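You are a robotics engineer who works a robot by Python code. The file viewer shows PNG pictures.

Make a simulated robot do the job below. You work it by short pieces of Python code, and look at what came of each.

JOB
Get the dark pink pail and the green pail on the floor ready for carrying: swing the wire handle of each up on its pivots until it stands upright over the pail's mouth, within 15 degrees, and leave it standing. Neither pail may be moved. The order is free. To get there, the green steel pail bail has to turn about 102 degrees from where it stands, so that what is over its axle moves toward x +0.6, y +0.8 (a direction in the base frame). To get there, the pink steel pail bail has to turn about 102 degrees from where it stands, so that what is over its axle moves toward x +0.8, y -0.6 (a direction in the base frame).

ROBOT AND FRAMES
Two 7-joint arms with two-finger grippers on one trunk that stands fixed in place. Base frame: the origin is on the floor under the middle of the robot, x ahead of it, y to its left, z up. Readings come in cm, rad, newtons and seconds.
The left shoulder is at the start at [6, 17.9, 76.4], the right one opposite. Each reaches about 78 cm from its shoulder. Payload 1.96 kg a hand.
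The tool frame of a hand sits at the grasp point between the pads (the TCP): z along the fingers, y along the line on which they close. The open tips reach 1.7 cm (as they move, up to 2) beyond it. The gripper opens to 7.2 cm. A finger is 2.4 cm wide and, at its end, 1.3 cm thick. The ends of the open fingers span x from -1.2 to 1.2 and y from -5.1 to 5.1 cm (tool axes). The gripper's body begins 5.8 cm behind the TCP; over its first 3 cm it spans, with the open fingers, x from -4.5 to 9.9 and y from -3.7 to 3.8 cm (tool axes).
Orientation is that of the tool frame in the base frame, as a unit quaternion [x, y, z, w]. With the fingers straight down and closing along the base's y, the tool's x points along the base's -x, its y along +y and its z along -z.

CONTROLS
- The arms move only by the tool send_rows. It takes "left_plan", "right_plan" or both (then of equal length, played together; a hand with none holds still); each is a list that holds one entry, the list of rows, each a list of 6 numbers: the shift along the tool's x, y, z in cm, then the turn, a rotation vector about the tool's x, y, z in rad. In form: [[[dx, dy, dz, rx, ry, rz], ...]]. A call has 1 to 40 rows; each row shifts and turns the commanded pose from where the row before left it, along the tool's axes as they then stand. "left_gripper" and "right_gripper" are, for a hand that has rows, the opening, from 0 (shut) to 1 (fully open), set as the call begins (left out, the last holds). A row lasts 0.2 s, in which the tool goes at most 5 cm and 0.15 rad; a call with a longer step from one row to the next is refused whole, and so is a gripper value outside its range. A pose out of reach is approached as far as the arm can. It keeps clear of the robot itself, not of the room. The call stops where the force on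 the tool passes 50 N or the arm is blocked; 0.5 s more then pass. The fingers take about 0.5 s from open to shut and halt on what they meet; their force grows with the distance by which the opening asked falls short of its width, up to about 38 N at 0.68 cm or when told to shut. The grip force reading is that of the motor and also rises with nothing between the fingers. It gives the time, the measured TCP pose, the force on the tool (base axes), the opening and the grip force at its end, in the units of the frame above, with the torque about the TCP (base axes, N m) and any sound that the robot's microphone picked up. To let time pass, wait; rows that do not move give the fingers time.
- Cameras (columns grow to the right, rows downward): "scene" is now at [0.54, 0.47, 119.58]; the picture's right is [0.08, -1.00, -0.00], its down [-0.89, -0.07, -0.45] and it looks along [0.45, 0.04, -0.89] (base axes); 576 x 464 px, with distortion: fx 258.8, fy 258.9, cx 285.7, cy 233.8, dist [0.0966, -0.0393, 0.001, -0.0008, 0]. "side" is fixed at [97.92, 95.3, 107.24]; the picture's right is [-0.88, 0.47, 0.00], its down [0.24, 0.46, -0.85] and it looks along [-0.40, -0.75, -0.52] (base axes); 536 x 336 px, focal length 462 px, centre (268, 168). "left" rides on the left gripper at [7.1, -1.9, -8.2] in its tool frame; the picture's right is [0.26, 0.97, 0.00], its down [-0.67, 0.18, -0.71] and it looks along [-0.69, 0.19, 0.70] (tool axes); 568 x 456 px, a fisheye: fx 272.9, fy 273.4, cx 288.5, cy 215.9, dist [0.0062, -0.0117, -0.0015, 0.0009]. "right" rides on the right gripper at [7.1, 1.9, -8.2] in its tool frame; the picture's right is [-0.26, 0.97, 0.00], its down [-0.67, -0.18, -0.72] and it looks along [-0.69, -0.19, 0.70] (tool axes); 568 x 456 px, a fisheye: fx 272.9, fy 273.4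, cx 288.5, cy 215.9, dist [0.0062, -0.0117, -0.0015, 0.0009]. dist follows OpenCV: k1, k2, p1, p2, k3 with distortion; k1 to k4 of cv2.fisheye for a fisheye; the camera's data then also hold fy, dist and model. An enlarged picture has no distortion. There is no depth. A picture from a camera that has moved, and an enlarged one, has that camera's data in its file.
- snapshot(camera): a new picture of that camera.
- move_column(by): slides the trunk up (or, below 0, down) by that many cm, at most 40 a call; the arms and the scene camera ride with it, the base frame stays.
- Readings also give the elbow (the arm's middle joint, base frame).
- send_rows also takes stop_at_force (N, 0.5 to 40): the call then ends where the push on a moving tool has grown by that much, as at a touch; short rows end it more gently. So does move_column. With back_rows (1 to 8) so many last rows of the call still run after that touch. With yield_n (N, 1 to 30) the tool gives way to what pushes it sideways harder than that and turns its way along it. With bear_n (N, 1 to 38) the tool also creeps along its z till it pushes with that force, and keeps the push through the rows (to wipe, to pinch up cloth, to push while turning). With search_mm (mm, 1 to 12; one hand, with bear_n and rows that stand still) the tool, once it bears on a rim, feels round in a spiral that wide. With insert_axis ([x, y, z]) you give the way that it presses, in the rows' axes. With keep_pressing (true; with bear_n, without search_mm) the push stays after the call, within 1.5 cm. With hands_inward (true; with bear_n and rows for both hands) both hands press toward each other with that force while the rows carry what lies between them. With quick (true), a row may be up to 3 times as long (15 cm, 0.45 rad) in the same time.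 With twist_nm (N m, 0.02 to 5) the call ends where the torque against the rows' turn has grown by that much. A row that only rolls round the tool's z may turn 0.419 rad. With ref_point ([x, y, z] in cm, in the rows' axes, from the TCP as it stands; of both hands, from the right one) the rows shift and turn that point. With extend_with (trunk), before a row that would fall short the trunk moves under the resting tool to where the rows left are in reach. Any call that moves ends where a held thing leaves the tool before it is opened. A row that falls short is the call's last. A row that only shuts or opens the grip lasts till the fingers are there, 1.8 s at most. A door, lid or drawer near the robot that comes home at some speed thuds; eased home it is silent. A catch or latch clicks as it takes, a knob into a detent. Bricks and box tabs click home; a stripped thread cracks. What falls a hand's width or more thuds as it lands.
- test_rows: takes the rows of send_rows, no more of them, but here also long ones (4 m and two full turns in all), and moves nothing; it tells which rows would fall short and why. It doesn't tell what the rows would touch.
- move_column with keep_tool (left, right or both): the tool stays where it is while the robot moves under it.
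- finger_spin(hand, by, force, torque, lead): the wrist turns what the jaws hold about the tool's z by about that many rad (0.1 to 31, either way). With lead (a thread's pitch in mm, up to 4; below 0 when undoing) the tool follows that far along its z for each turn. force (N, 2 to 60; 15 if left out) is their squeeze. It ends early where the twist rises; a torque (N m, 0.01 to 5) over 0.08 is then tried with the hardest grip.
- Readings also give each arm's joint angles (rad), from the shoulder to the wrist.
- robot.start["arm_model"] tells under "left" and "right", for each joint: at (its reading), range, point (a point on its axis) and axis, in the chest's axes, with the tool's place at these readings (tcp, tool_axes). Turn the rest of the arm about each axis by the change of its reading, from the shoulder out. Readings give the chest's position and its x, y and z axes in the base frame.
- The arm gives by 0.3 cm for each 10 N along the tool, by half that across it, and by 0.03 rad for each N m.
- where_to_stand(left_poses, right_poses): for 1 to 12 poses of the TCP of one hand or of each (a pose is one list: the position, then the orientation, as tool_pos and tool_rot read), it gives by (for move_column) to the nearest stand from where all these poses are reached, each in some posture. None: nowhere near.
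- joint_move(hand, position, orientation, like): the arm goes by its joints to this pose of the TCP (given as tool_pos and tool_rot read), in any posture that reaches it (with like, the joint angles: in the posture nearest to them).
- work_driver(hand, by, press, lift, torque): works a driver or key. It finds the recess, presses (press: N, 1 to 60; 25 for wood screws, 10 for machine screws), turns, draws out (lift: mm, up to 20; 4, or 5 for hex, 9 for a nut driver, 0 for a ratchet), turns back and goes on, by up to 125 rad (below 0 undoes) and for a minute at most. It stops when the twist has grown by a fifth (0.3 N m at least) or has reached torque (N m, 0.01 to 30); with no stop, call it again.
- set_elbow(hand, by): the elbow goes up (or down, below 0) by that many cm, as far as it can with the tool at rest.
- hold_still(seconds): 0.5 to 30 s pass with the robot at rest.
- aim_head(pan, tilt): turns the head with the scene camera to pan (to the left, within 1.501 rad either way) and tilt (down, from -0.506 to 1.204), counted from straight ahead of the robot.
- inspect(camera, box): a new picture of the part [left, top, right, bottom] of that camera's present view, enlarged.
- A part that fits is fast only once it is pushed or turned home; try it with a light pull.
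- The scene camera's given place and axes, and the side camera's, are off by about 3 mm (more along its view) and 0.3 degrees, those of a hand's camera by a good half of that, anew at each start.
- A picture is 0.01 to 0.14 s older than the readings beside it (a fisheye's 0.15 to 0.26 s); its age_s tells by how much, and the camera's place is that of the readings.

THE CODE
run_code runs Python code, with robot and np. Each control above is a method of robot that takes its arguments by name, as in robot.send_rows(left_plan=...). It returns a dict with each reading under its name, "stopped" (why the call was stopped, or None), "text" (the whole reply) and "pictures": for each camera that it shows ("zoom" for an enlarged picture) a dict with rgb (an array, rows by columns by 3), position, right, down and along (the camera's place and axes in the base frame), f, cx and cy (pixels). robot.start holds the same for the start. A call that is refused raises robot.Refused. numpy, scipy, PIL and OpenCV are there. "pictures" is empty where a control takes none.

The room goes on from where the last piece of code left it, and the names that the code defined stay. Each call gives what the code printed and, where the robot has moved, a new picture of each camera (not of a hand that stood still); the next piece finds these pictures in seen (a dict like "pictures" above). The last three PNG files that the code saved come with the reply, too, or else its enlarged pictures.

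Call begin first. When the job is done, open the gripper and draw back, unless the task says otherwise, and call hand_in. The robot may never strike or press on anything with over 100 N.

Request:
begin()

```text
The code runs in /workdir/runs/start0.
time: 0.0
left_tool_pos: [44.77, 8.33, 66.16]
left_tool_rot: [0.0, 1.0, 0.0, 0.001]
left_contact_force: [-0.7, -0.1, 0.0]
left_wrist_torque: [-0.02, 0.0, -0.01]
left_gripper_width: 7.2
left_grasp_force: 0.0
left_joint angles: [-0.243, 0.347, -0.003, 1.852, 0.002, 0.942, 0.239]
left_elbow: [18.26, 14.6, 100.77]
right_tool_pos: [47.22, -23.3, 59.18]
right_tool_rot: [0.0, 1.0, 0.0, -0.001]
right_contact_force: [0.1, 0.9, -0.4]
right_wrist_torque: [0.03, 0.02, 0.0]
right_gripper_width: 7.17
right_grasp_force: 0.2
right_joint angles: [0.126, 0.545, -0.009, 1.808, 0.007, 0.789, -0.138]
right_elbow: [22.8, -19.85, 97.61]
trunk travel left (down, up): [-30.9, 68.1]
chest position: [0.06, -0.0, 76.25]
chest axes: [[1.0, 0.0, -0.002], [0.0, 1.0, 0.0004], [0.002, -0.0004, 1.0]]
head pan, tilt: [0.082, 1.098]
at 0 s; pictures: scene, right, left, side
```

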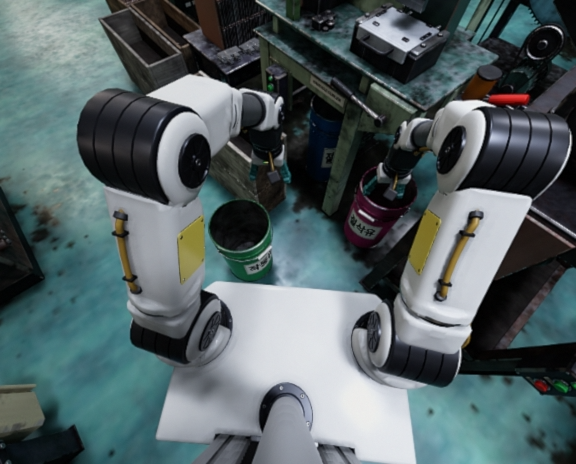

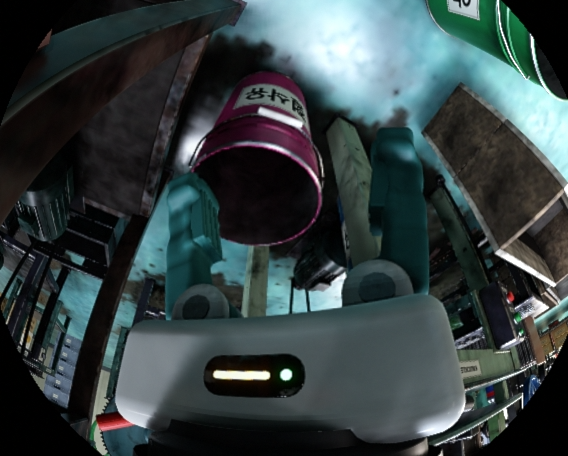

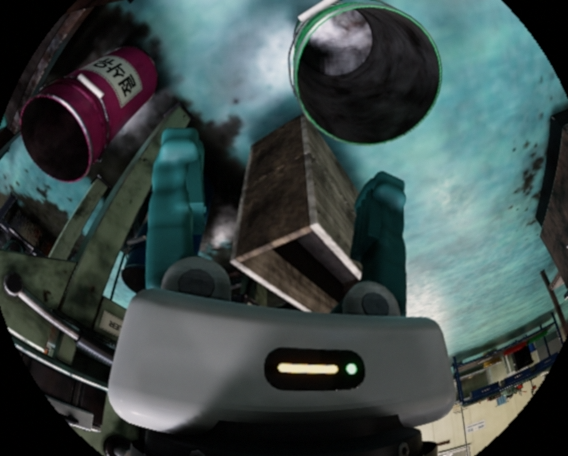

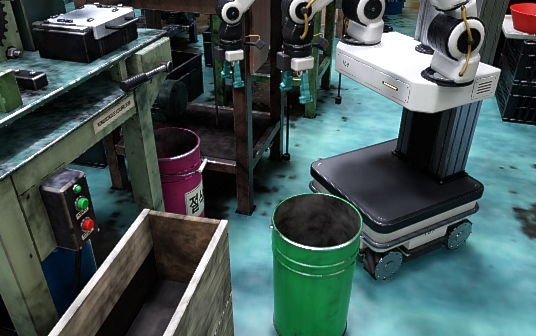

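```python
import pickle, os
from PIL import Image
st=robot.start
print(st.keys())
print(st['arm_model'])
for k,p in st['pictures'].items():
    print(k,{a:(b if a!='rgb' else b.shape) for a,b in p.items()})
Z={}
Z['sg']=robot.inspect(camera='scene',box=[195,185,295,290])['pictures']['zoom']
Z['sp']=robot.inspect(camera='scene',box=[330,155,430,260])['pictures']['zoom']
Z['sideg']=robot.inspect(camera='side',box=[250,180,390,336])['pictures']['zoom']
for k in Z: 
    Image.fromarray(Z[k]['rgb']).save(k+'.png'); print(k,{a:(b if a!='rgb' else b.shape) for a,b in Z[k].items()})
```

```text
dict_keys(['stopped', 'text', 'time', 'left_tool_pos', 'left_tool_rot', 'left_contact_force', 'left_wrist_torque', 'left_gripper_width', 'left_grasp_force', 'left_joint angles', 'left_elbow', 'right_tool_pos', 'right_tool_rot', 'right_contact_force', 'right_wrist_torque', 'right_gripper_width', 'right_grasp_force', 'right_joint angles', 'right_elbow', 'trunk travel left (down, up)', 'chest position', 'chest axes', 'head pan, tilt', 'pictures', 'arm_model'])
{'left': {'at': [-0.24312, 0.34767, -0.00367, 1.85127, 0.00122, 0.94161, 0.23876], 'range': [[-2.25147, 2.25147], [-0.31416, 2.70526], [-2.56563, 2.56563], [0.03491, 2.56563], [-2.86234, 2.86234], [-2.00713, 0.95993], [-3.00197, 3.00197]], 'point': [[5.87, 17.88, -9.96], [5.85, 17.89, 0.04], [8.51, 17.22, 7.66], [17.88, 14.91, 24.27], [27.74, 12.51, 21.2], [44.5, 8.43, 8.73], [44.52, 8.43, 1.73]], 'axis': [[-0.002, 0.0004, 1.0], [0.2407, 0.9706, 0.0001], [-0.3288, 0.0816, -0.9409], [0.2373, 0.9714, 0.0014], [-0.7874, 0.1915, 0.5859], [0.2366, 0.9716, 0.0003], [-0.0032, 0.0004, 1.0]], 'slides': [False, False, False, False, False, False, False], 'tcp': [44.56, 8.42, -10.07], 'tool_axes': [[-1.0, 0.0, -0.0032], [0.0, 1.0, -0.0004], [0.0032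, -0.0004, -1.0]]}, 'right': {'at': [0.12514, 0.54384, -0.00908, 1.80764, 0.00681, 0.78906, -0.13788], 'range': [[-2.25147, 2.25147], [-0.31416, 2.70526], [-2.56563, 2.56563], [0.03491, 2.56563], [-2.86234, 2.86234], [-2.00713, 0.95993], [-3.00197, 3.00197]], 'point': [[5.87, -17.83, -9.94], [5.85, -17.82, 0.06], [9.99, -18.34, 7.0], [22.6, -19.96, 21.4], [32.07, -21.25, 16.83], [47.08, -23.33, 1.87], [47.1, -23.33, -5.13]], 'axis': [[0.002, -0.0004, -1.0], [0.1247, 0.9922, -0.0001], [0.5117, -0.0642, 0.8568], [0.1325, 0.9912, -0.0049], [0.7051, -0.0977, -0.7024], [0.1373, 0.9905, 0.0], [0.0029, -0.0004, -1.0]], 'slides': [False, False, False, False, False, False, False], 'tcp': [47.13, -23.33, -16.93], 'tool_axes': [[-1.0, -0.0001, -0.0029], [-0.0001, 1.0, -0.0004], [0.0029, -0.0004, -1.0]]}}
scene {'position': array([  0.54,   0.47, 119.58]), 'right': array([ 8.180e-02, -9.966e-01, -6.000e-04]), 'down': array([-0.888 , -0.0726, -0.4541]), 'along': array([ 0.4525,  0.0376, -0.8909]), 'f': 258.8, 'cx': 285.7, 'cy': 233.8, 'fy': 258.9, 'dist': array([ 0.0966, -0.0393,  0.001 , -0.0008,  0.    ]), 'model': 'radial', 'age_s': 0.02, 'rgb': (464, 576, 3)}
right {'position': array([ 40.2 , -21.34,  67.39]), 'right': array([2.621e-01, 9.651e-01, 1.000e-04]), 'down': array([ 0.6763, -0.1838,  0.7132]), 'along': array([ 0.6883, -0.1868, -0.7009]), 'f': 272.9, 'cx': 288.5, 'cy': 215.9, 'fy': 273.4, 'dist': array([ 0.0062, -0.0117, -0.0015,  0.0009]), 'model': 'fisheye', 'age_s': 0.227, 'rgb': (456, 568, 3)}
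left {'position': array([37.88,  6.43, 74.2 ]), 'right': array([-2.618e-01,  9.651e-01, -8.000e-04]), 'down': array([0.6744, 0.1836, 0.7151]), 'along': array([ 0.6904,  0.1867, -0.6989]), 'f': 272.9, 'cx': 288.5, 'cy': 215.9, 'fy': 273.4, 'dist': array([ 0.0062, -0.0117, -0.0015,  0.0009]), 'model': 'fisheye', 'age_s': 0.171, 'rgb': (456, 568, 3)}
side {'position': array([ 97.92,  95.3 , 107.24]), 'right': array([-0.8846,  0.4663,  0.    ]), 'down': array([ 0.2445,  0.4638, -0.8516]), 'along': array([-0.3971, -0.7533, -0.5243]), 'f': 461.6, 'cx': 268.0, 'cy': 168.0, 'age_s': 0.124, 'rgb': (336, 536, 3)}
sg {'position': array([  0.54,   0.47, 119.58]), 'right': array([ 8.180e-02, -9.966e-01, -6.000e-04]), 'down': array([-0.888 , -0.0726, -0.4541]), 'along': array([ 0.4525,  0.0376, -0.8909]), 'f': 1141.4, 'cx': 465.1, 'cy': 214.4, 'age_s': 0.02, 'rgb': (461, 576, 3)}
sp {'position': array([  0.54,   0.47, 119.58]), 'right': array([ 8.180e-02, -9.966e-01, -6.000e-04]), 'down': array([-0.888 , -0.0726, -0.4541]), 'along': array([ 0.4525,  0.0376, -0.8909]), 'f': 1145.7, 'cx': -121.1, 'cy': 345.2, 'age_s': 0.02, 'rgb': (461, 576, 3)}
sideg {'position': array([ 97.92,  95.3 , 107.24]), 'right': array([-0.8846,  0.4663,  0.    ]), 'down': array([ 0.2445,  0.4638, -0.8516]), 'along': array([-0.3971, -0.7533, -0.5243]), 'f': 994.2, 'cx': 156.0, 'cy': -25.8, 'age_s': 0.124, 'rgb': (336, 536, 3)}
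at 0 s; pictures: sg.png, sp.png, sideg.png
```

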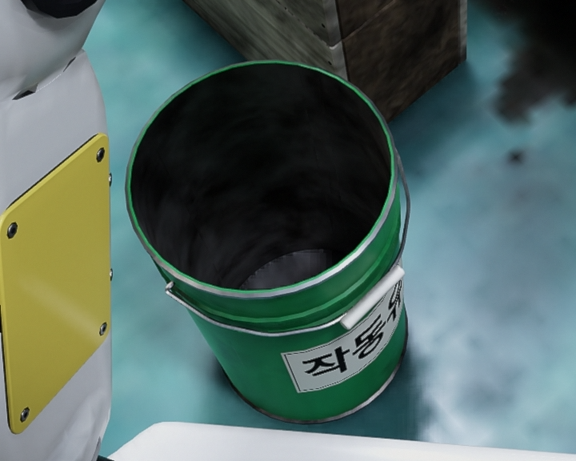

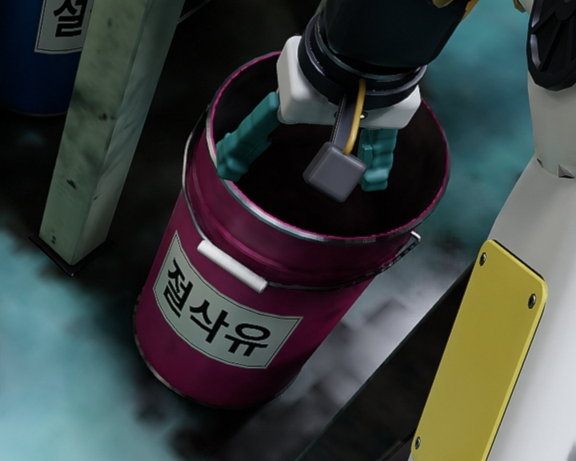

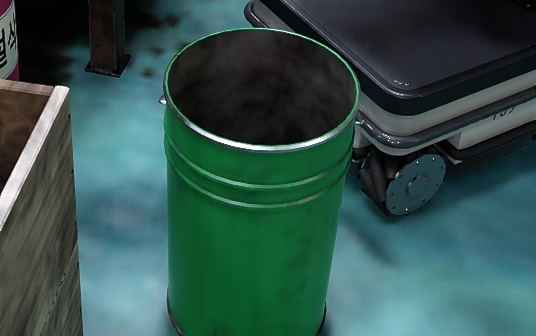

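```python
Z['lg']=robot.inspect(camera='left',box=[270,0,460,155])['pictures']['zoom']
Z['rp']=robot.inspect(camera='right',box=[160,60,360,255])['pictures']['zoom']
Z['lp']=robot.inspect(camera='left',box=[10,35,175,190])['pictures']['zoom']
for k in ['lg','rp','lp']: 
    Image.fromarray(Z[k]['rgb']).save(k+'.png'); print(k,{a:(b if a!='rgb' else b.shape) for a,b in Z[k].items()})
```

```text
lg {'position': array([37.88,  6.43, 74.2 ]), 'right': array([-2.618e-01,  9.651e-01, -8.000e-04]), 'down': array([0.6744, 0.1836, 0.7151]), 'along': array([ 0.6904,  0.1867, -0.6989]), 'f': 520.2, 'cx': 45.1, 'cy': 671.3, 'age_s': 0.171, 'rgb': (568, 568, 3)}
rp {'position': array([ 40.2 , -21.34,  67.39]), 'right': array([2.621e-01, 9.651e-01, 1.000e-04]), 'down': array([ 0.6763, -0.1838,  0.7132]), 'along': array([ 0.6883, -0.1868, -0.7009]), 'f': 642.8, 'cx': 373.3, 'cy': 460.0, 'age_s': 0.227, 'rgb': (568, 568, 3)}
lp {'position': array([37.88,  6.43, 74.2 ]), 'right': array([-2.618e-01,  9.651e-01, -8.000e-04]), 'down': array([0.6744, 0.1836, 0.7151]), 'along': array([ 0.6904,  0.1867, -0.6989]), 'f': 278.0, 'cx': 595.9, 'cy': 595.9, 'age_s': 0.171, 'rgb': (568, 568, 3)}
at 0 s; pictures: lg.png, rp.png, lp.png
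```

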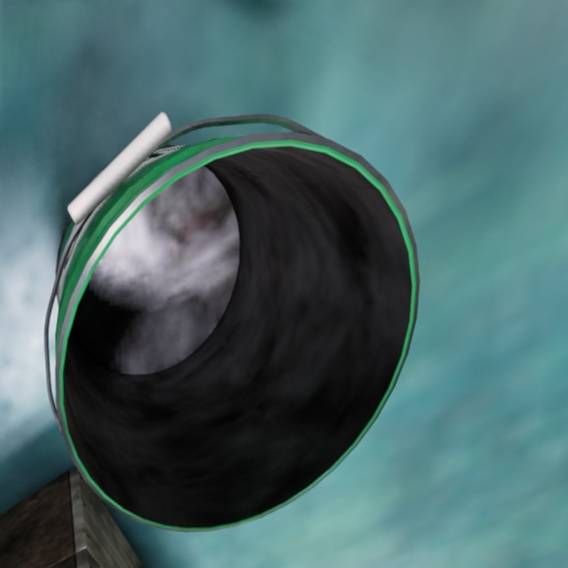

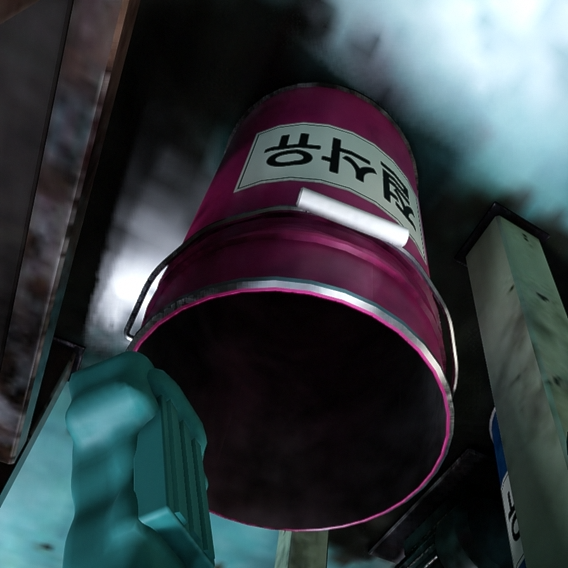

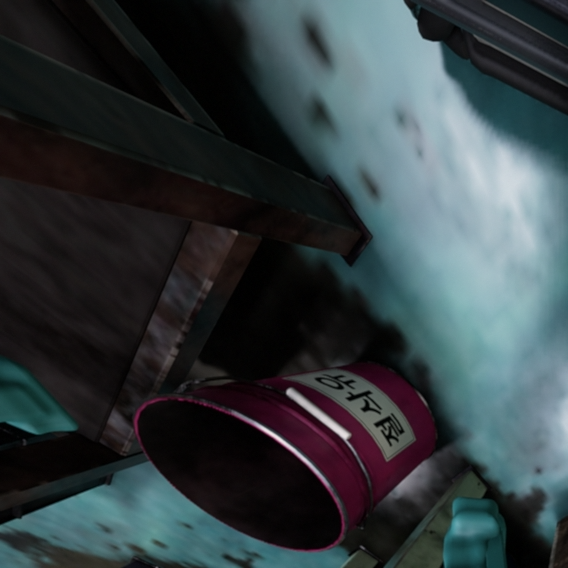

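```python
Z['sidep']=robot.inspect(camera='side',box=[120,115,240,225])['pictures']['zoom']
Z['rg']=robot.inspect(camera='right',box=[410,0,568,120])['pictures']['zoom']
for k in ['sidep','rg']: 
    Image.fromarray(Z[k]['rgb']).save(k+'.png'); print(k,{a:(b if a!='rgb' else b.shape) for a,b in Z[k].items()})
```

```text
sidep {'position': array([ 97.92,  95.3 , 107.24]), 'right': array([-0.8846,  0.4663,  0.    ]), 'down': array([ 0.2445,  0.4638, -0.8516]), 'along': array([-0.3971, -0.7533, -0.5243]), 'f': 1409.9, 'cx': 536.8, 'cy': 161.9, 'age_s': 0.124, 'rgb': (336, 536, 3)}
rg {'position': array([ 40.2 , -21.34,  67.39]), 'right': array([2.621e-01, 9.651e-01, 1.000e-04]), 'down': array([ 0.6763, -0.1838,  0.7132]), 'along': array([ 0.6883, -0.1868, -0.7009]), 'f': 324.4, 'cx': -127.8, 'cy': 695.4, 'age_s': 0.227, 'rgb': (568, 568, 3)}
at 0 s; pictures: sidep.png, rg.png
```

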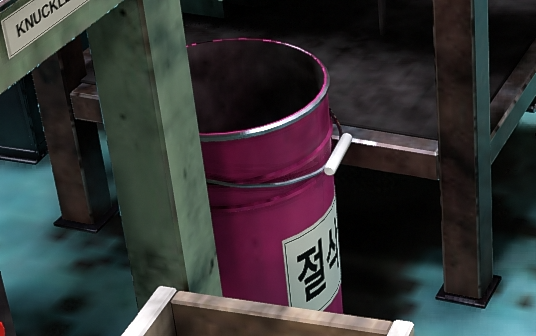

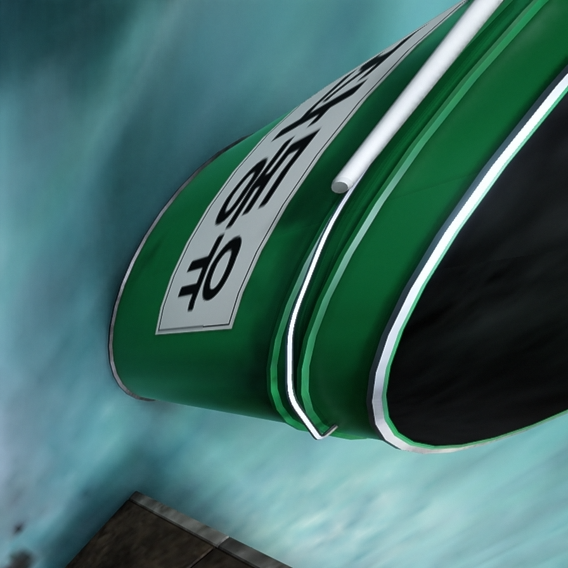

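```python
import cv2
from scipy.optimize import least_squares
from scipy.spatial.transform import Rotation as Rot
np.set_printoptions(precision=2,suppress=True,linewidth=150)
def ray(p,u,v):
    K=np.array([[p['f'],0,p['cx']],[0,p.get('fy',p['f']),p['cy']],[0,0,1.]])
    m=p.get('model')
    if m=='fisheye':
        x,y=cv2.fisheye.undistortPoints(np.array([[[u,v]]],float),K,np.array(p['dist'],float))[0,0]
    elif m=='radial':
        x,y=cv2.undistortPoints(np.array([[[u,v]]],float),K,np.array(p['dist'],float))[0,0]
    else:
        x,y=(u-p['cx'])/p['f'],(v-p['cy'])/p['f']
    d=p['along']+x*p['right']+y*p['down']
    return np.array(p['position'],float),d/np.linalg.norm(d)
def proj(p,X):
    X=np.atleast_2d(X)-p['position']
    C=np.stack([X@p['right'],X@p['down'],X@p['along']],1)
    m=p.get('model'); fy=p.get('fy',p['f'])
    if m=='fisheye':
        r=np.hypot(C[:,0],C[:,1]); th=np.arctan2(r,C[:,2]); k=p['dist']
        td=th*(1+k[0]*th**2+k[1]*th**4+k[2]*th**6+k[3]*th**8)
        x=C[:,0]/r*td; y=C[:,1]/r*td
    else:
        x=C[:,0]/C[:,2]; y=C[:,1]/C[:,2]
        if m=='radial':
            k1,k2,p1,p2,k3=p['dist']; r2=x*x+y*y; s=1+k1*r2+k2*r2**2+k3*r2**3
            x,y=x*s+2*p1*x*y+p2*(r2+2*x*x), y*s+p1*(r2+2*y*y)+2*p2*x*y
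    return np.stack([p['f']*x+p['cx'],fy*y+p['cy']],1)
def tri(obs):
    A=np.zeros((3,3));b=np.zeros(3);R=[]
    for p,u,v in obs:
        o,d=ray(p,u,v);M=np.eye(3)-np.outer(d,d);A+=M;b+=M@o;R.append((o,M))
    X=np.linalg.solve(A,b)
    return X,np.array([np.linalg.norm(M@(X-o)) for o,M in R])
def onz(p,u,v,z):
    o,d=ray(p,u,v);return o+d*(z-o[2])/d[2]
print('green grip A (left end)',tri([(Z['sg'],346,323),(Z['lg'],166,118)]))
print('green grip B',tri([(Z['sg'],399,271),(Z['lg'],74,216),(Z['rg'],341,186)]))
print('green pivot left',tri([(Z['sg'],168,290),(Z['sideg'],360,121)]))
print('green pivot far',tri([(Z['rg'],320,436),(Z['sideg'],161,101)]))
print('pink grip A',tri([(Z['sp'],202,246),(Z['rp'],406,238),(Z['lp'],350,437),(Z['sidep'],329,171)]))
print('pink grip B',tri([(Z['sp'],263,287),(Z['rp'],300,197),(Z['lp'],289,391),(Z['sidep'],347,136)]))
print('pink pivot right',tri([(Z['sp'],419,237),(Z['rp'],127,335)]))
print('pink pivot left',tri([(Z['lp'],361,527),(Z['rp'],455,390)]))
def fitrim(obs,x0):
    def res(x):
        r=[]
        for p,pts in obs:
            for u,v in pts:
                P=onz(p,u,v,x[2]); r.append(np.hypot(P[0]-x[0],P[1]-x[1])-x[3])
        return r
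    s=least_squares(res,x0);return s.x,np.array(s.fun)
print(fitrim([(Z['sg'],[(129,190),(270,62),(394,170),(240,290),(165,103),(350,250),(160,260),(360,96)]),
 (Z['lg'],[(270,143),(414,280),(200,528),(62,380),(140,208),(340,460),(100,493),(380,190)]),
 (Z['sideg'],[(165,80),(255,29),(358,93),(270,146),(200,130),(330,50)])],[38,20,35,11]))
print(fitrim([(Z['rp'],[(270,288),(449,420),(300,530),(160,320),(390,326),(410,498),(220,516)]),
 (Z['sp'],[(208,130),(330,237),(449,160),(250,208),(420,215),(240,68)]),
 (Z['lp'],[(135,415),(190,398),(344,520),(310,549),(200,506),(290,450)]),
 (Z['sidep'],[(240,40),(328,80),(230,135),(300,113),(300,50)])],[58,-30,35,11]))
```

```text
green grip A (left end) (array([35.19, 13.25, 29.5 ]), array([0.21, 0.21]))
green grip B (array([40.42,  9.33, 29.9 ]), array([0.27, 0.4 , 0.16]))
green pivot left (array([35.72, 27.93, 32.8 ]), array([0.12, 0.12]))
green pivot far (array([54.2 , 13.87, 32.71]), array([0.11, 0.11]))
pink grip A (array([ 59.07, -24.47,  29.7 ]), array([0.22, 0.28, 0.34, 0.09]))
pink grip B (array([ 54.91, -29.84,  30.  ]), array([0.17, 0.33, 0.38, 0.13]))
pink pivot right (array([ 58.88, -42.66,  33.27]), array([0.16, 0.16]))
pink pivot left (array([ 69.38, -23.22,  34.76]), array([1.55, 1.55]))
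(array([45.26, 20.97, 37.01, 10.85]), array([ 0.19, -0.1 , -0.01,  0.03,  0.2 , -0.32,  0.33, -0.27, -0.02, -0.28, -0.09,  0.19,  0.08, -0.27,  0.31, -0.27,  0.05, -0.02,  0.18, -0.12,
        0.04,  0.16]))
(array([ 66.17, -34.16,  37.06,  10.38]), array([ 0.16,  0.05, -0.38,  0.18,  0.06, -0.03, -0.25,  0.18, -0.03,  0.14,  0.42, -0.08,  0.13,  0.15, -0.27, -0.13,  0.04,  0.39, -0.73, -0.03,
        0.07,  0.17, -0.03, -0.15]))
at 0 s; pictures: none, as the robot has not moved
```

```python
S=st['pictures']
for h in [20,24,26,28,30,32]:
    print(h,onz(S['side'],311,165,h),onz(S['side'],377,228,h),onz(S['side'],483,185,h))
print('bench leg foot',onz(Z['sp'],72,272,0), onz(Z['rp'],497,205,0))
print('table leg foot',onz(Z['sidep'],480,303,0), onz(Z['lp'],371,238,0))
print('crate corner',tri([(S['side'],228,221),(S['left'],315,226)]),tri([(S['side'],146,209),(S['left'],233,262)]))
def frame(z,y):
    z=np.array(z,float);z/=np.linalg.norm(z);y=np.array(y,float);y-=z*(y@z);y/=np.linalg.norm(y)
    return Rot.from_matrix(np.stack([np.cross(y,z),y,z],1))
UP=np.array([0,0,1.])
G=dict(c=np.array([45.0,20.9,32.7]),n=np.array([0.604,0.797,0]),R=12.35)
P=dict(c=np.array([66.0,-34.0,33.0]),n=np.array([0.79,-0.613,0]),R=11.9)
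def bail_pose(B,ang,tilt,r,sgn):
    # ang: elevation of bail above horizontal (deg) ; tilt: tool pitch below the horizontal (deg)
    a=np.radians(ang);t=np.radians(tilt)
    p=B['c']+r*(-B['n']*np.cos(a)+UP*np.sin(a))
    z=B['n']*np.cos(t)-UP*np.sin(t); y=sgn*(B['n']*np.sin(t)+UP*np.cos(t))
    return p,frame(z,y)
for nm,B in (('G',G),('P',P)):
  for hand in ('left','right'):
    for sgn in (1,-1):
      for t0 in (0,15,30):
        poses=[]
        for ang,t,r in ((-12,t0,19),(-12,t0,13.5),(20,max(20,t0),13.5),(55,55,13.5),(90,90,13.5),(90,90,20)):
            p,R_=bail_pose(B,ang,t,r,sgn);poses.append(list(p)+list(R_.as_quat()))
        r=robot.where_to_stand(**{hand+'_poses':poses})
        print(nm,hand,sgn,t0,r['text'][:150].replace('\n',' | '))
Image.fromarray(robot.inspect(camera='side',box=[290,110,500,290])['pictures']['zoom']['rgb']).save('base.png')
```

```text
20 [ 17.02 -24.58  20.  ] [19.03 15.22 20.  ] [-27.7   13.81  20.  ]
24 [ 20.72 -19.09  24.  ] [22.65 18.89 24.  ] [-21.94  17.55  24.  ]
26 [ 22.58 -16.34  26.  ] [24.46 20.72 26.  ] [-19.06  19.42  26.  ]
28 [ 24.43 -13.59  28.  ] [26.27 22.56 28.  ] [-16.18  21.28  28.  ]
30 [ 26.29 -10.84  30.  ] [28.07 24.4  30.  ] [-13.3   23.15  30.  ]
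32 [28.14 -8.09 32.  ] [29.88 26.23 32.  ] [-10.42  25.02  32.  ]
bench leg foot [ 73.1  -16.97   0.  ] [ 72.43 -16.42   0.  ]
table leg foot [ 38.63 -32.37   0.  ] [ 39.44 -31.63   0.  ]
crate corner (array([68.4 , 19.54, 43.99]), array([0.43, 0.43])) (array([83.01,  7.34, 44.06]), array([0.01, 0.01]))
G left 1 0 by: None
G left 1 15 by: -10.0
G left 1 30 by: -10.0
G left -1 0 by: -20.0
G left -1 15 by: -10.0
G left -1 30 by: -10.0
G right 1 0 by: None
G right 1 15 by: None
G right 1 30 by: None
G right -1 0 by: -10.0
G right -1 15 by: -10.0
G right -1 30 by: -10.0
P left 1 0 by: None
P left 1 15 by: None
P left 1 30 by: None
P left -1 0 by: None
P left -1 15 by: None
P left -1 30 by: None
P right 1 0 by: None
P right 1 15 by: None
P right 1 30 by: None
P right -1 0 by: None
P right -1 15 by: None
P right -1 30 by: None
at 0 s; pictures: scene, side, base.png
```

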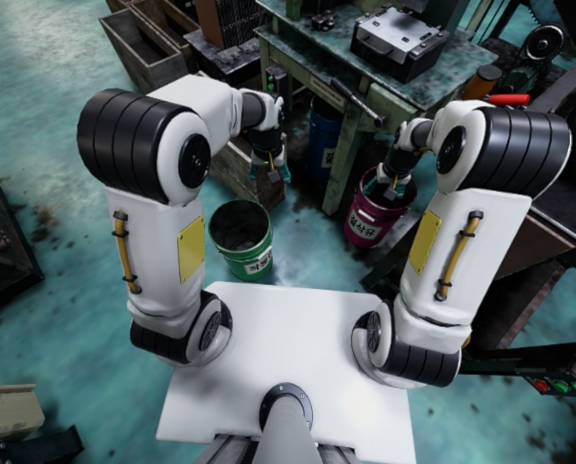

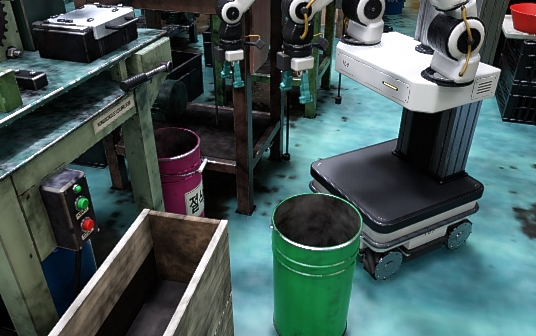

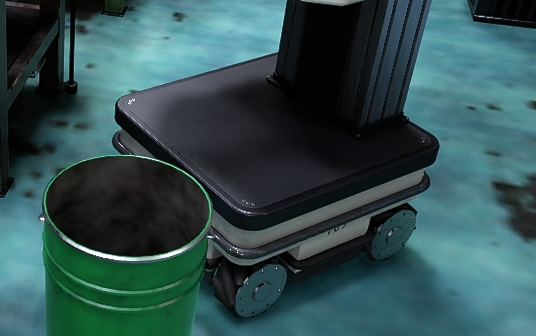

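```python
Z['s1']=robot.inspect(camera='side',box=[90,0,330,220])['pictures']['zoom']
Z['s2']=robot.inspect(camera='scene',box=[230,0,480,230])['pictures']['zoom']
r=robot.aim_head(pan=-0.7,tilt=0.95)
print(r['text'])
for k in ['s1','s2']: Image.fromarray(Z[k]['rgb']).save(k+'.png')
```

```text
time: 1.5
left_tool_pos: [44.74, 8.29, 66.17]
left_tool_rot: [0.0, 1.0, 0.0, 0.0]
left_contact_force: [-0.3, 0.6, 0.5]
left_wrist_torque: [-0.02, -0.02, 0.0]
left_gripper_width: 7.2
left_grasp_force: 0.1
left_joint angles: [-0.244, 0.347, -0.003, 1.852, 0.002, 0.942, 0.241]
left_elbow: [18.26, 14.6, 100.77]
right_tool_pos: [47.18, -23.34, 59.19]
right_tool_rot: [0.0, 1.0, 0.0, -0.001]
right_contact_force: [-0.2, 0.1, 0.0]
right_wrist_torque: [-0.02, 0.03, 0.01]
right_gripper_width: 7.17
right_grasp_force: 0.1
right_joint angles: [0.126, 0.543, -0.009, 1.808, 0.007, 0.791, -0.14]
right_elbow: [22.8, -19.85, 97.61]
trunk travel left (down, up): [-30.9, 68.1]
chest position: [0.06, -0.0, 76.25]
chest axes: [[1.0, 0.0, -0.002], [0.0, 1.0, 0.0004], [0.002, -0.0004, 1.0]]
head pan, tilt: [-0.7, 0.951]
at 2 s; pictures: scene, side, s1.png, s2.png
```

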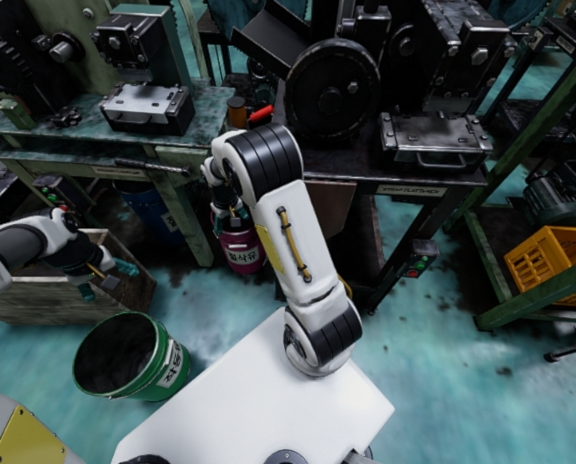

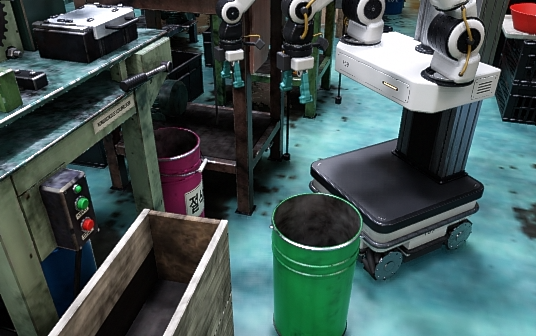

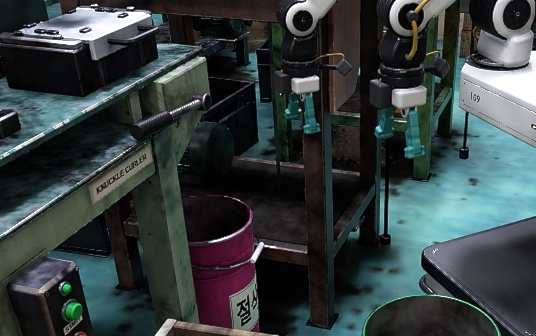

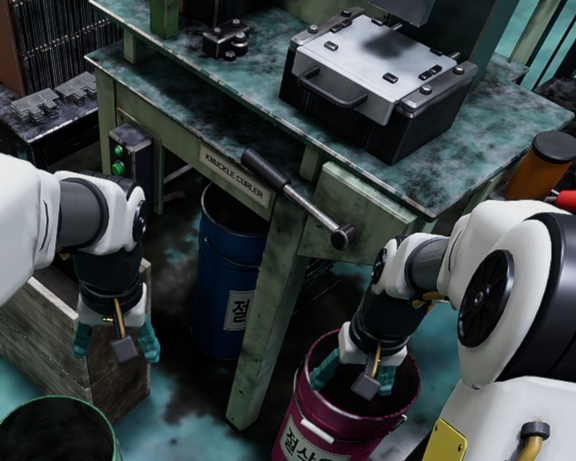

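```python
S2=r['pictures']['scene']
print('lever hub',tri([(Z['s1'],205,102),(Z['s2'],342,238)]))
print('lever tip',tri([(Z['s1'],137,132),(Z['s2'],249,158)]))
print('bench corner',tri([(Z['s1'],212,42),(Z['s2'],434,216)]))
print('box corner top',tri([(Z['s1'],205,58),(Z['s2'],407,225)]))
print('box corner top2',tri([(Z['s1'],163,84),(Z['s2'],324,166)]))
print('red lever tip',tri([(S['scene'],528,99),(S2,271,110)]))
Z['s3']=robot.inspect(camera='scene',box=[180,70,440,330])['pictures']['zoom']
Z['s4']=robot.inspect(camera='side',box=[160,0,340,120])['pictures']['zoom']
for k in ['s3','s4']: Image.fromarray(Z[k]['rgb']).save(k+'.png')
# arm model
AM=st['arm_model']
def fk(hand,q,chest):
    m=AM[hand];T=np.eye(4);pts=[]
    for i in range(7):
        a=np.array(m['axis'][i]);a/=np.linalg.norm(a);p=np.array(m['point'][i])
        pts.append(T[:3,:3]@p+T[:3,3])
        Ti=np.eye(4);Ti[:3,:3]=Rot.from_rotvec(a*(q[i]-m['at'][i])).as_matrix();Ti[:3,3]=p-Ti[:3,:3]@p
        T=T@Ti
    tcp=T[:3,:3]@np.array(m['tcp'])+T[:3,3]
    Rm=T[:3,:3]@np.array(m['tool_axes']).T
    return tcp+chest,Rm,np.array(pts)+chest
print(fk('right',r['right_joint angles'],np.array(r['chest position'])))
```

```text
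Traceback (most recent call last):
  File "code7", line 1, in <module>
    S2=r['pictures']['scene']
       ~~~~~~~~~~~~~^^^^^^^^^
KeyError: 'scene'
at 2 s; pictures: none, as the robot has not moved
```

```python
S2=robot.snapshot(camera='scene')['pictures']['scene']
print('lever hub',tri([(Z['s1'],205,102),(Z['s2'],342,238)]))
print('lever tip',tri([(Z['s1'],137,132),(Z['s2'],249,158)]))
print('bench corner',tri([(Z['s1'],212,42),(Z['s2'],434,216)]))
print('box corner top',tri([(Z['s1'],205,58),(Z['s2'],407,225)]))
print('box corner top2',tri([(Z['s1'],163,84),(Z['s2'],324,166)]))
print('red lever tip',tri([(S['scene'],528,99),(S2,271,110)]))
Z['s3']=robot.inspect(camera='scene',box=[180,70,440,330])['pictures']['zoom']
Z['s4']=robot.inspect(camera='side',box=[160,0,340,120])['pictures']['zoom']
for k in ['s3','s4']: Image.fromarray(Z[k]['rgb']).save(k+'.png')
# arm model
AM=st['arm_model']
def fk(hand,q,chest):
    m=AM[hand];T=np.eye(4);pts=[]
    for i in range(7):
        a=np.array(m['axis'][i]);a/=np.linalg.norm(a);p=np.array(m['point'][i])
        pts.append(T[:3,:3]@p+T[:3,3])
        Ti=np.eye(4);Ti[:3,:3]=Rot.from_rotvec(a*(q[i]-m['at'][i])).as_matrix();Ti[:3,3]=p-Ti[:3,:3]@p
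        T=T@Ti
    tcp=T[:3,:3]@np.array(m['tcp'])+T[:3,3]
    Rm=T[:3,:3]@np.array(m['tool_axes']).T
    return tcp+chest,Rm,np.array(pts)+chest
print(fk('right',r['right_joint angles'],np.array(r['chest position'])))
```

```text
lever hub (array([ 66.15, -21.27,  66.08]), array([0.03, 0.03]))
lever tip (array([80.51, -8.05, 67.78]), array([0.07, 0.07]))
bench corner (array([ 61.36, -29.66,  73.87]), array([0.09, 0.09]))
box corner top (array([ 63.24, -27.9 ,  71.37]), array([0.29, 0.29]))
box corner top2 (array([ 73.66, -17.69,  71.45]), array([0.09, 0.09]))
red lever tip (array([ 60.94, -50.41,  77.7 ]), array([0.08, 0.08]))
(array([ 47.15, -23.35,  59.35]), array([[-1., -0.,  0.],
       [-0.,  1., -0.],
       [-0., -0., -1.]]), array([[  5.93, -17.83,  66.31],
       [  5.91, -17.82,  76.31],
       [ 10.04, -18.34,  83.25],
       [ 22.64, -19.97,  97.66],
       [ 32.11, -21.27,  93.1 ],
       [ 47.13, -23.36,  78.15],
       [ 47.14, -23.36,  71.15]]))
at 2 s; pictures: s3.png, s4.png
```

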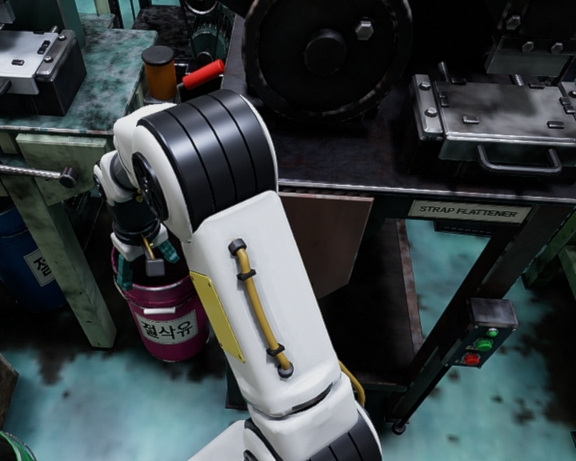

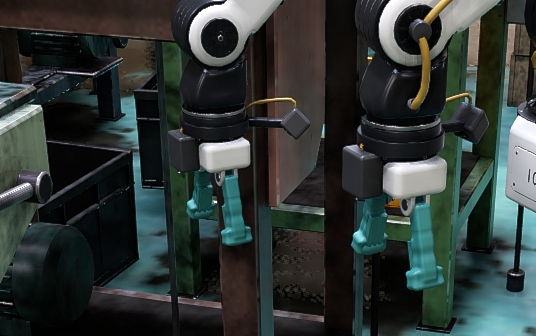

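```python
LAST={}
def upd(r):
    for k,v in r.items():
        if k not in('pictures','text'): LAST[k]=v
    return r
upd(st);upd(r)
def cur(hand): return np.array(LAST[hand+'_tool_pos'],float),Rot.from_quat(LAST[hand+'_tool_rot'])
def mkrows(p0,R0,poses,ds=2.5,da=0.1):
    rows=[];p,R=np.array(p0,float),R0
    for p1,R1 in poses:
        p1=np.array(p1,float);w=(R.inv()*R1).as_rotvec()
        n=max(1,int(np.ceil(np.linalg.norm(p1-p)/ds)),int(np.ceil(np.linalg.norm(w)/da)))
        pa,Ra=p.copy(),R
        for i in range(1,n+1):
            pn=pa+(p1-pa)*i/n;Rn=Ra*Rot.from_rotvec(w*i/n)
            rows.append([float(x) for x in list(R.inv().apply(pn-p))+list((R.inv()*Rn).as_rotvec())]);p,R=pn,Rn
    return rows
def brief(r,hand):
    print('t',r.get('time'),'stop',r.get('stopped'),'pos',r[hand+'_tool_pos'],'rot',r[hand+'_tool_rot'],'F',r[hand+'_contact_force'],'T',r[hand+'_wrist_torque'],'w',r[hand+'_gripper_width'],'gf',r[hand+'_grasp_force'])
    print('   q',r[hand+'_joint angles'],'elbow',r[hand+'_elbow'],'chest',r['chest position'])
def go(hand,poses,grip=None,ds=2.5,da=0.1,still=0,**kw):
    rows=mkrows(*cur(hand),poses,ds,da)+[[0.]*6]*still
    assert len(rows)<=40,len(rows)
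    a={hand+'_plan':[rows]}
    if grip is not None:a[hand+'_gripper']=grip
    r=upd(robot.send_rows(**a,**kw));brief(r,hand);return r
def test(hand,poses,ds=4,da=0.14):
    rows=mkrows(*cur(hand),poses,ds,da)
    r=robot.test_rows(**{hand+'_plan':[rows]});print(len(rows),r['text']);return r
def ik(hand,p,R,chest,q0,w0=0.3):
    rg=np.array(AM[hand]['range']);q0=np.clip(q0,rg[:,0]+1e-3,rg[:,1]-1e-3)
    def res(q):
        t,Rm,_=fk(hand,q,chest)
        return np.r_[t-p,20*(Rot.from_matrix(Rm).inv()*R).as_rotvec(),w0*(q-q0)]
    s=least_squares(res,q0,bounds=(rg[:,0],rg[:,1]))
    return s.x,np.linalg.norm(s.fun[:6])
for nm,B,hand,seq in (('G',G,'left',((90,60,20),(50,40,20),(10,20,20),(-12,10,19),(-12,10,13.5),(20,20,13.5),(55,45,13.5),(90,70,13.5))),
                      ('G',G,'right',((90,60,20),(50,40,20),(10,20,20),(-12,10,19),(-12,10,13.5),(20,20,13.5),(55,45,13.5),(90,70,13.5))),
                      ('P',P,'right',((-12,30,25),(-12,10,19),(-12,10,13.5),(20,15,13.5),(55,25,13.5),(90,30,13.5)))):
  for sgn in (1,-1):
    for dz in (-10,-20):
      q=np.array(st[hand+'_joint angles']);print(nm,hand,sgn,dz)
      for ang,t,rr in seq:
        p,R_=bail_pose(B,ang,t,rr,sgn);ch=np.array([0,0,76.25+dz])
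        q,e=ik(hand,p,R_,ch,q);pts=fk(hand,q,ch)[2]
        print('  ',ang,t,q,round(e,2),'el',pts[3].round(),'wr',pts[5].round())
```

```text
.97] 0.0 el [ 5. -7. 57.] wr [26. -4. 33.]
   20 20 [-1.71  1.52 -0.78  2.01 -0.21  0.58  0.82] 0.0 el [ 5. -9. 65.] wr [27. -3. 44.]
   55 45 [-1.38  0.94 -0.9   2.27 -0.4   0.25  0.46] 0.01 el [13. -4. 80.] wr [32.  4. 57.]
   90 70 [-0.48  0.54 -0.46  2.09 -0.18  0.38 -0.39] 0.02 el [21. 12. 88.] wr [41. 16. 64.]
G left 1 -20
   90 60 [-0.2   0.08 -0.07  2.06 -0.62  0.83 -0.13] 0.0 el [11. 17. 83.] wr [39. 13. 69.]
   50 40 [-1.43  0.2  -0.77  2.33 -0.95  0.96  0.71] 0.04 el [ 9. 10. 82.] wr [29. -1. 60.]
   10 20 [-1.61  0.95 -0.59  2.14 -0.72  0.96  1.1 ] 0.01 el [ 7. -6. 70.] wr [22. -9. 43.]
   -12 10 [-1.68  1.4  -0.6   1.9  -0.52  0.96  1.11] 0.01 el [ 5. -9. 58.] wr [23. -9. 32.]
   -12 10 [-1.62  1.42 -0.68  1.99 -0.58  0.81  1.12] 0.0 el [ 7. -9. 58.] wr [26. -4. 33.]
   20 20 [-1.67  1.07 -0.84  2.22 -0.66  0.68  0.97] 0.0 el [ 6. -7. 67.] wr [27. -3. 44.]
   55 45 [-1.46  0.47 -1.04  2.32 -0.75  0.57  0.49] 0.01 el [10.  5. 80.] wr [32.  4. 57.]
   90 70 [-0.75  0.31 -0.76  2.06 -0.12  0.66 -0.52] 0.02 el [15. 12. 81.] wr [41. 16. 64.]
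G left -1 -10
   90 60 [-1.24  0.8  -1.3   2.16  0.66  0.51  2.11] 0.02 el [15. -0. 84.] wr [39. 13. 69.]
   50 40 [-1.9   1.31 -1.27  2.31  0.72  0.55  2.73] 0.01 el [ 0. -8. 72.] wr [29. -1. 60.]
   10 20 [-2.25  2.04 -1.09  1.99  1.04  0.96  3.  ] 2.73 el [-6. -2. 53.] wr [24. -7. 45.]
   -12 10 [-2.25  2.23 -1.02  1.82  1.14  0.96  3.  ] 6.64 el [-5.  0. 48.] wr [25. -6. 38.]
   -12 10 [-2.25  2.36 -1.01  1.84  1.22  0.96  3.  ] 4.68 el [-3.  2. 46.] wr [27. -3. 38.]
   20 20 [-2.23  2.23 -1.08  2.01  1.16  0.96  2.98] 0.0 el [-4. -0. 49.] wr [27. -3. 44.]
   55 45 [-1.82  1.94 -1.36  2.27  1.59  0.96  2.14] 0.01 el [ 3. -7. 56.] wr [32.  4. 57.]
   90 70 [-1.18  1.35 -1.39  2.09  1.44  0.96  1.63] 0.01 el [19. -5. 72.] wr [41. 16. 64.]
G left -1 -20
   90 60 [-0.33  0.08 -0.2   2.06 -0.61  0.82  3.  ] 0.03 el [11. 17. 83.] wr [39. 13. 69.]
   50 40 [-2.01  0.92 -1.52  2.33  0.08  0.66  3.  ] 0.02 el [-0. -3. 73.] wr [29. -1. 60.]
   10 20 [-2.25  1.84 -1.24  2.15  0.78  0.96  3.  ] 0.8 el [-8. -4. 48.] wr [23. -9. 43.]
   -12 10 [-2.25  2.07 -1.12  2.01  0.93  0.96  3.  ] 4.04 el [-6. -2. 42.] wr [24. -7. 35.]
   -12 10 [-2.25  2.22 -1.11  2.03  1.02  0.96  3.  ] 1.61 el [-5. -0. 39.] wr [26. -4. 35.]
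   20 20 [-2.18  2.05 -1.28  2.22  1.07  0.92  2.74] 0.0 el [-5. -3. 43.] wr [27. -3. 44.]
   55 45 [-1.77  1.59 -1.6   2.32  1.22  0.89  2.06] 0.01 el [ 4. -9. 56.] wr [32.  4. 57.]
   90 70 [-1.24  1.01 -1.55  2.06  1.    0.96  1.78] 0.01 el [16. -3. 71.] wr [41. 16. 64.]
G right 1 -10
   90 60 [-0.82  0.65 -0.09  1.59  0.36  0.4   1.12] 0.02 el [19. -4. 86.] wr [39. 13. 69.]
   50 40 [-1.64  0.84 -1.01  2.35  2.5   0.9  -0.62] 0.03 el [ 7.  4. 83.] wr [29. -1. 60.]
   10 20 [ 0.59  1.56  0.61  2.3   2.37  0.96 -2.56] 0.05 el [ 29. -31.  64.] wr [22. -9. 43.]
   -12 10 [ 0.64  1.93  0.53  1.92  1.93  0.96 -2.41] 0.01 el [ 26. -31.  54.] wr [23. -9. 32.]
   -12 10 [ 0.53  1.95  0.68  1.84  2.05  0.88 -2.45] 0.0 el [ 28. -28.  54.] wr [26. -4. 33.]
   20 20 [ 0.48  1.62  0.8   2.15  2.57  0.86 -2.65] 0.01 el [ 31. -28.  63.] wr [27. -3. 44.]
   55 45 [-0.53  0.7   0.17  2.08  2.86  0.4  -1.57] 0.05 el [23. -7. 85.] wr [32.  4. 57.]
   90 70 [-0.57  0.87  0.28  1.42  2.86 -0.53 -1.56] 0.01 el [25. -5. 81.] wr [41. 16. 64.]
G right 1 -20
   90 60 [-0.75  0.49  0.01  1.5   0.14  0.64  1.31] 0.02 el [17. -7. 78.] wr [39. 13. 69.]
   50 40 [-1.1   0.13 -0.47  2.37  2.2   0.33 -0.8 ] 0.1 el [ 10. -13.  83.] wr [29. -1. 60.]
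   10 20 [ 0.59  1.16  0.8   2.57  2.61  0.96 -2.45] 0.26 el [ 29. -30.  65.] wr [23. -9. 42.]
   -12 10 [ 0.69  1.66  0.64  2.28  2.16  0.96 -2.56] 0.01 el [ 28. -33.  51.] wr [23. -9. 32.]
   -12 10 [ 0.57  1.68  0.79  2.18  2.32  0.91 -2.59] 0.0 el [ 30. -30.  51.] wr [26. -4. 33.]
   20 20 [ 0.54  1.3   1.    2.38  2.86  0.84 -2.66] 0.01 el [ 30. -29.  62.] wr [27. -3. 44.]
   55 45 [-0.27  0.41  0.45  2.14  2.86  0.13 -1.58] 0.04 el [ 19. -13.  80.] wr [32.  4. 57.]
   90 70 [-0.48  0.7   0.41  1.39  2.85 -0.76 -1.56] 0.01 el [23. -7. 75.] wr [41. 16. 64.]
G right -1 -10
   90 60 [-0.32  0.73  0.58  1.59 -0.62  0.44 -1.32] 0.01 el [ 24. -10.  84.] wr [39. 13. 69.]
   50 40 [-0.33  0.5   0.31  2.35 -0.28 -0.53 -1.64] 0.01 el [ 20. -12.  89.] wr [29. -1. 60.]
   10 20 [-0.25  1.21  0.16  2.3  -0.51 -1.45 -1.9 ] 0.01 el [ 31. -11.  73.] wr [22. -9. 43.]
   -12 10 [-0.27  1.6   0.13  1.92 -0.61 -1.63 -1.9 ] 0.0 el [ 32. -10.  62.] wr [23. -9. 32.]
   -12 10 [-0.3   1.54  0.2   1.84 -0.55 -1.48 -1.87] 0.0 el [31. -9. 64.] wr [26. -4. 33.]
   20 20 [-0.29  1.15  0.26  2.15 -0.41 -1.25 -1.86] 0.0 el [ 31. -10.  74.] wr [27. -3. 44.]
   55 45 [-0.42  0.72  0.29  2.08 -0.16 -0.39 -1.76] 0.01 el [24. -9. 85.] wr [32.  4. 57.]
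   90 70 [-0.62  0.86  0.21  1.42 -0.17  0.53 -1.63] 0.01 el [24. -4. 81.] wr [41. 16. 64.]
G right -1 -20
   90 60 [-0.27  0.58  0.66  1.5  -0.42  0.67 -1.47] 0.01 el [ 22. -11.  77.] wr [39. 13. 69.]
   50 40 [ 0.09  0.15  0.75  2.37 -0.63 -0.23 -1.2 ] 0.02 el [ 13. -16.  83.] wr [29. -1. 60.]
   10 20 [ 0.01  0.82  0.4   2.57 -0.5  -1.23 -1.94] 0.24 el [ 28. -17.  73.] wr [23. -9. 42.]
   -12 10 [-0.05  1.27  0.29  2.28 -0.68 -1.51 -2.04] 0.01 el [ 33. -16.  61.] wr [23. -9. 32.]
   -12 10 [-0.09  1.23  0.38  2.18 -0.57 -1.37 -2.  ] 0.0 el [ 32. -14.  62.] wr [26. -4. 33.]
   20 20 [-0.05  0.8   0.51  2.38 -0.36 -1.05 -1.92] 0.01 el [ 27. -15.  73.] wr [27. -3. 44.]
   55 45 [-0.22  0.42  0.51  2.14 -0.11 -0.13 -1.76] 0.01 el [ 19. -13.  80.] wr [32.  4. 57.]
   90 70 [-0.52  0.69  0.36  1.39 -0.25  0.75 -1.59] 0.01 el [22. -7. 75.] wr [41. 16. 64.]
P right 1 -10
   -12 30 [-0.04  1.39  0.22  1.82  0.8  -1.25  1.45] 0.02 el [ 33. -16.  68.] wr [34. -9. 37.]
   -12 10 [-0.09  1.56  0.11  1.56  0.77 -1.45  1.47] 0.0 el [ 33. -15.  63.] wr [ 37. -11.  32.]
   -12 10 [-0.04  1.54  0.06  1.46  0.72 -1.32  1.43] 0.0 el [ 33. -17.  64.] wr [ 41. -15.  33.]
   20 15 [ 0.    1.22  0.08  1.74  0.74 -1.21  1.38] 0.0 el [ 32. -18.  72.] wr [ 42. -15.  42.]
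   55 25 [ 0.1   0.97  0.08  1.74  0.82 -0.84  1.17] 0.0 el [ 30. -20.  79.] wr [ 46. -19.  52.]
   90 30 [ 0.17  1.02  0.05  1.42  1.04 -0.55  0.84] 0.01 el [ 30. -22.  78.] wr [ 53. -24.  56.]
P right 1 -20
   -12 30 [-0.14  1.    0.15  2.11  0.94 -1.12  1.45] 0.02 el [ 30. -14.  68.] wr [34. -9. 37.]
   -12 10 [-0.19  1.18  0.02  1.9   0.87 -1.37  1.52] 0.0 el [ 32. -13.  63.] wr [ 37. -11.  32.]
   -12 10 [-0.13  1.17 -0.04  1.79  0.8  -1.25  1.46] 0.0 el [ 32. -15.  64.] wr [ 41. -15.  33.]
   20 15 [-0.11  0.87 -0.03  1.96  0.83 -1.07  1.35] 0.0 el [ 29. -16.  71.] wr [ 42. -15.  42.]
   55 25 [-0.03  0.67 -0.06  1.85  1.01 -0.67  1.02] 0.01 el [ 25. -18.  75.] wr [ 46. -19.  52.]
   90 30 [ 0.11  0.78 -0.03  1.49  1.37 -0.45  0.52] 0.02 el [ 27. -20.  73.] wr [ 53. -24.  56.]
P right -1 -10
   -12 30 [-0.73  1.43 -0.35  1.82  1.14 -0.75 -1.3 ] 0.03 el [27. -1. 67.] wr [34. -9. 37.]
   -12 10 [-0.68  1.65 -0.43  1.56  1.29 -1.   -1.38] 0.0 el [27. -2. 61.] wr [ 37. -11.  32.]
   -12 10 [-0.58  1.66 -0.51  1.46  1.23 -0.91 -1.41] 0.0 el [29. -5. 61.] wr [ 41. -15.  33.]
   20 15 [-0.63  1.37 -0.57  1.74  1.07 -0.78 -1.36] 0.0 el [29. -3. 69.] wr [ 42. -15.  42.]
   55 25 [-0.52  1.13 -0.65  1.74  0.89 -0.46 -1.45] 0.0 el [29. -7. 75.] wr [ 46. -19.  52.]
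   90 30 [-0.39  1.21 -0.77  1.42  0.91 -0.13 -1.52] 0.01 el [ 31. -10.  73.] wr [ 53. -24.  56.]
P right -1 -20
   -12 30 [-0.4   0.99 -0.09  2.11 -2.12  0.96  1.57] 0.03 el [28. -9. 68.] wr [34. -9. 37.]
   -12 10 [-0.75  1.31 -0.49  1.9  -1.96  0.96  1.78] 0.01 el [27. -1. 60.] wr [ 37. -11.  32.]
   -12 10 [-0.65  1.33 -0.56  1.79 -2.05  0.87  1.76] 0.0 el [28. -3. 60.] wr [ 41. -15.  33.]
   20 15 [-0.69  1.04 -0.66  1.96 -2.16  0.71  1.7 ] 0.0 el [26. -4. 68.] wr [ 42. -15.  42.]
   55 25 [-0.64  0.87 -0.81  1.85 -2.19  0.32  1.5 ] 0.01 el [25. -7. 72.] wr [ 46. -19.  52.]
   90 30 [-0.51  1.05 -0.97  1.49 -2.2  -0.06  1.56] 0.01 el [29. -8. 68.] wr [ 53. -24.  56.]
at 2 s; pictures: none, as the robot has not moved
```

```python
Rd=Rot.from_quat([0,1,0,0])
pl=[([40,38,66],Rd)]
test('left',pl)
r=go('left',pl)
pr=[([44,-5,60],Rd)]
test('right',pr)
r=go('right',pr)
```

```text
8 every row is in reach
t 5.1 stop None pos [40.07, 38.14, 65.9] rot [0.0, 1.0, 0.0, 0.0] F [0.5, 0.4, -0.6] T [-0.02, 0.03, 0.0] w 7.2 gf 0.1
   q [0.339, 0.353, -0.229, 1.861, 0.096, 0.939, -0.611] elbow [17.47, 22.68, 100.42] chest [0.05, 0.05, 76.25]
5 every row is in reach
t 7.7 stop None pos [44.13, -4.95, 60.26] rot [0.0, 1.0, 0.0, -0.001] F [0.0, 0.0, 0.3] T [-0.04, 0.0, 0.01] w 7.17 gf 0.0
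   q [-0.279, 0.478, 0.056, 1.874, -0.035, 0.789, 0.353] elbow [21.16, -13.49, 99.09] chest [0.08, 0.05, 76.46]
at 8 s; pictures: scene, right, left, side
```

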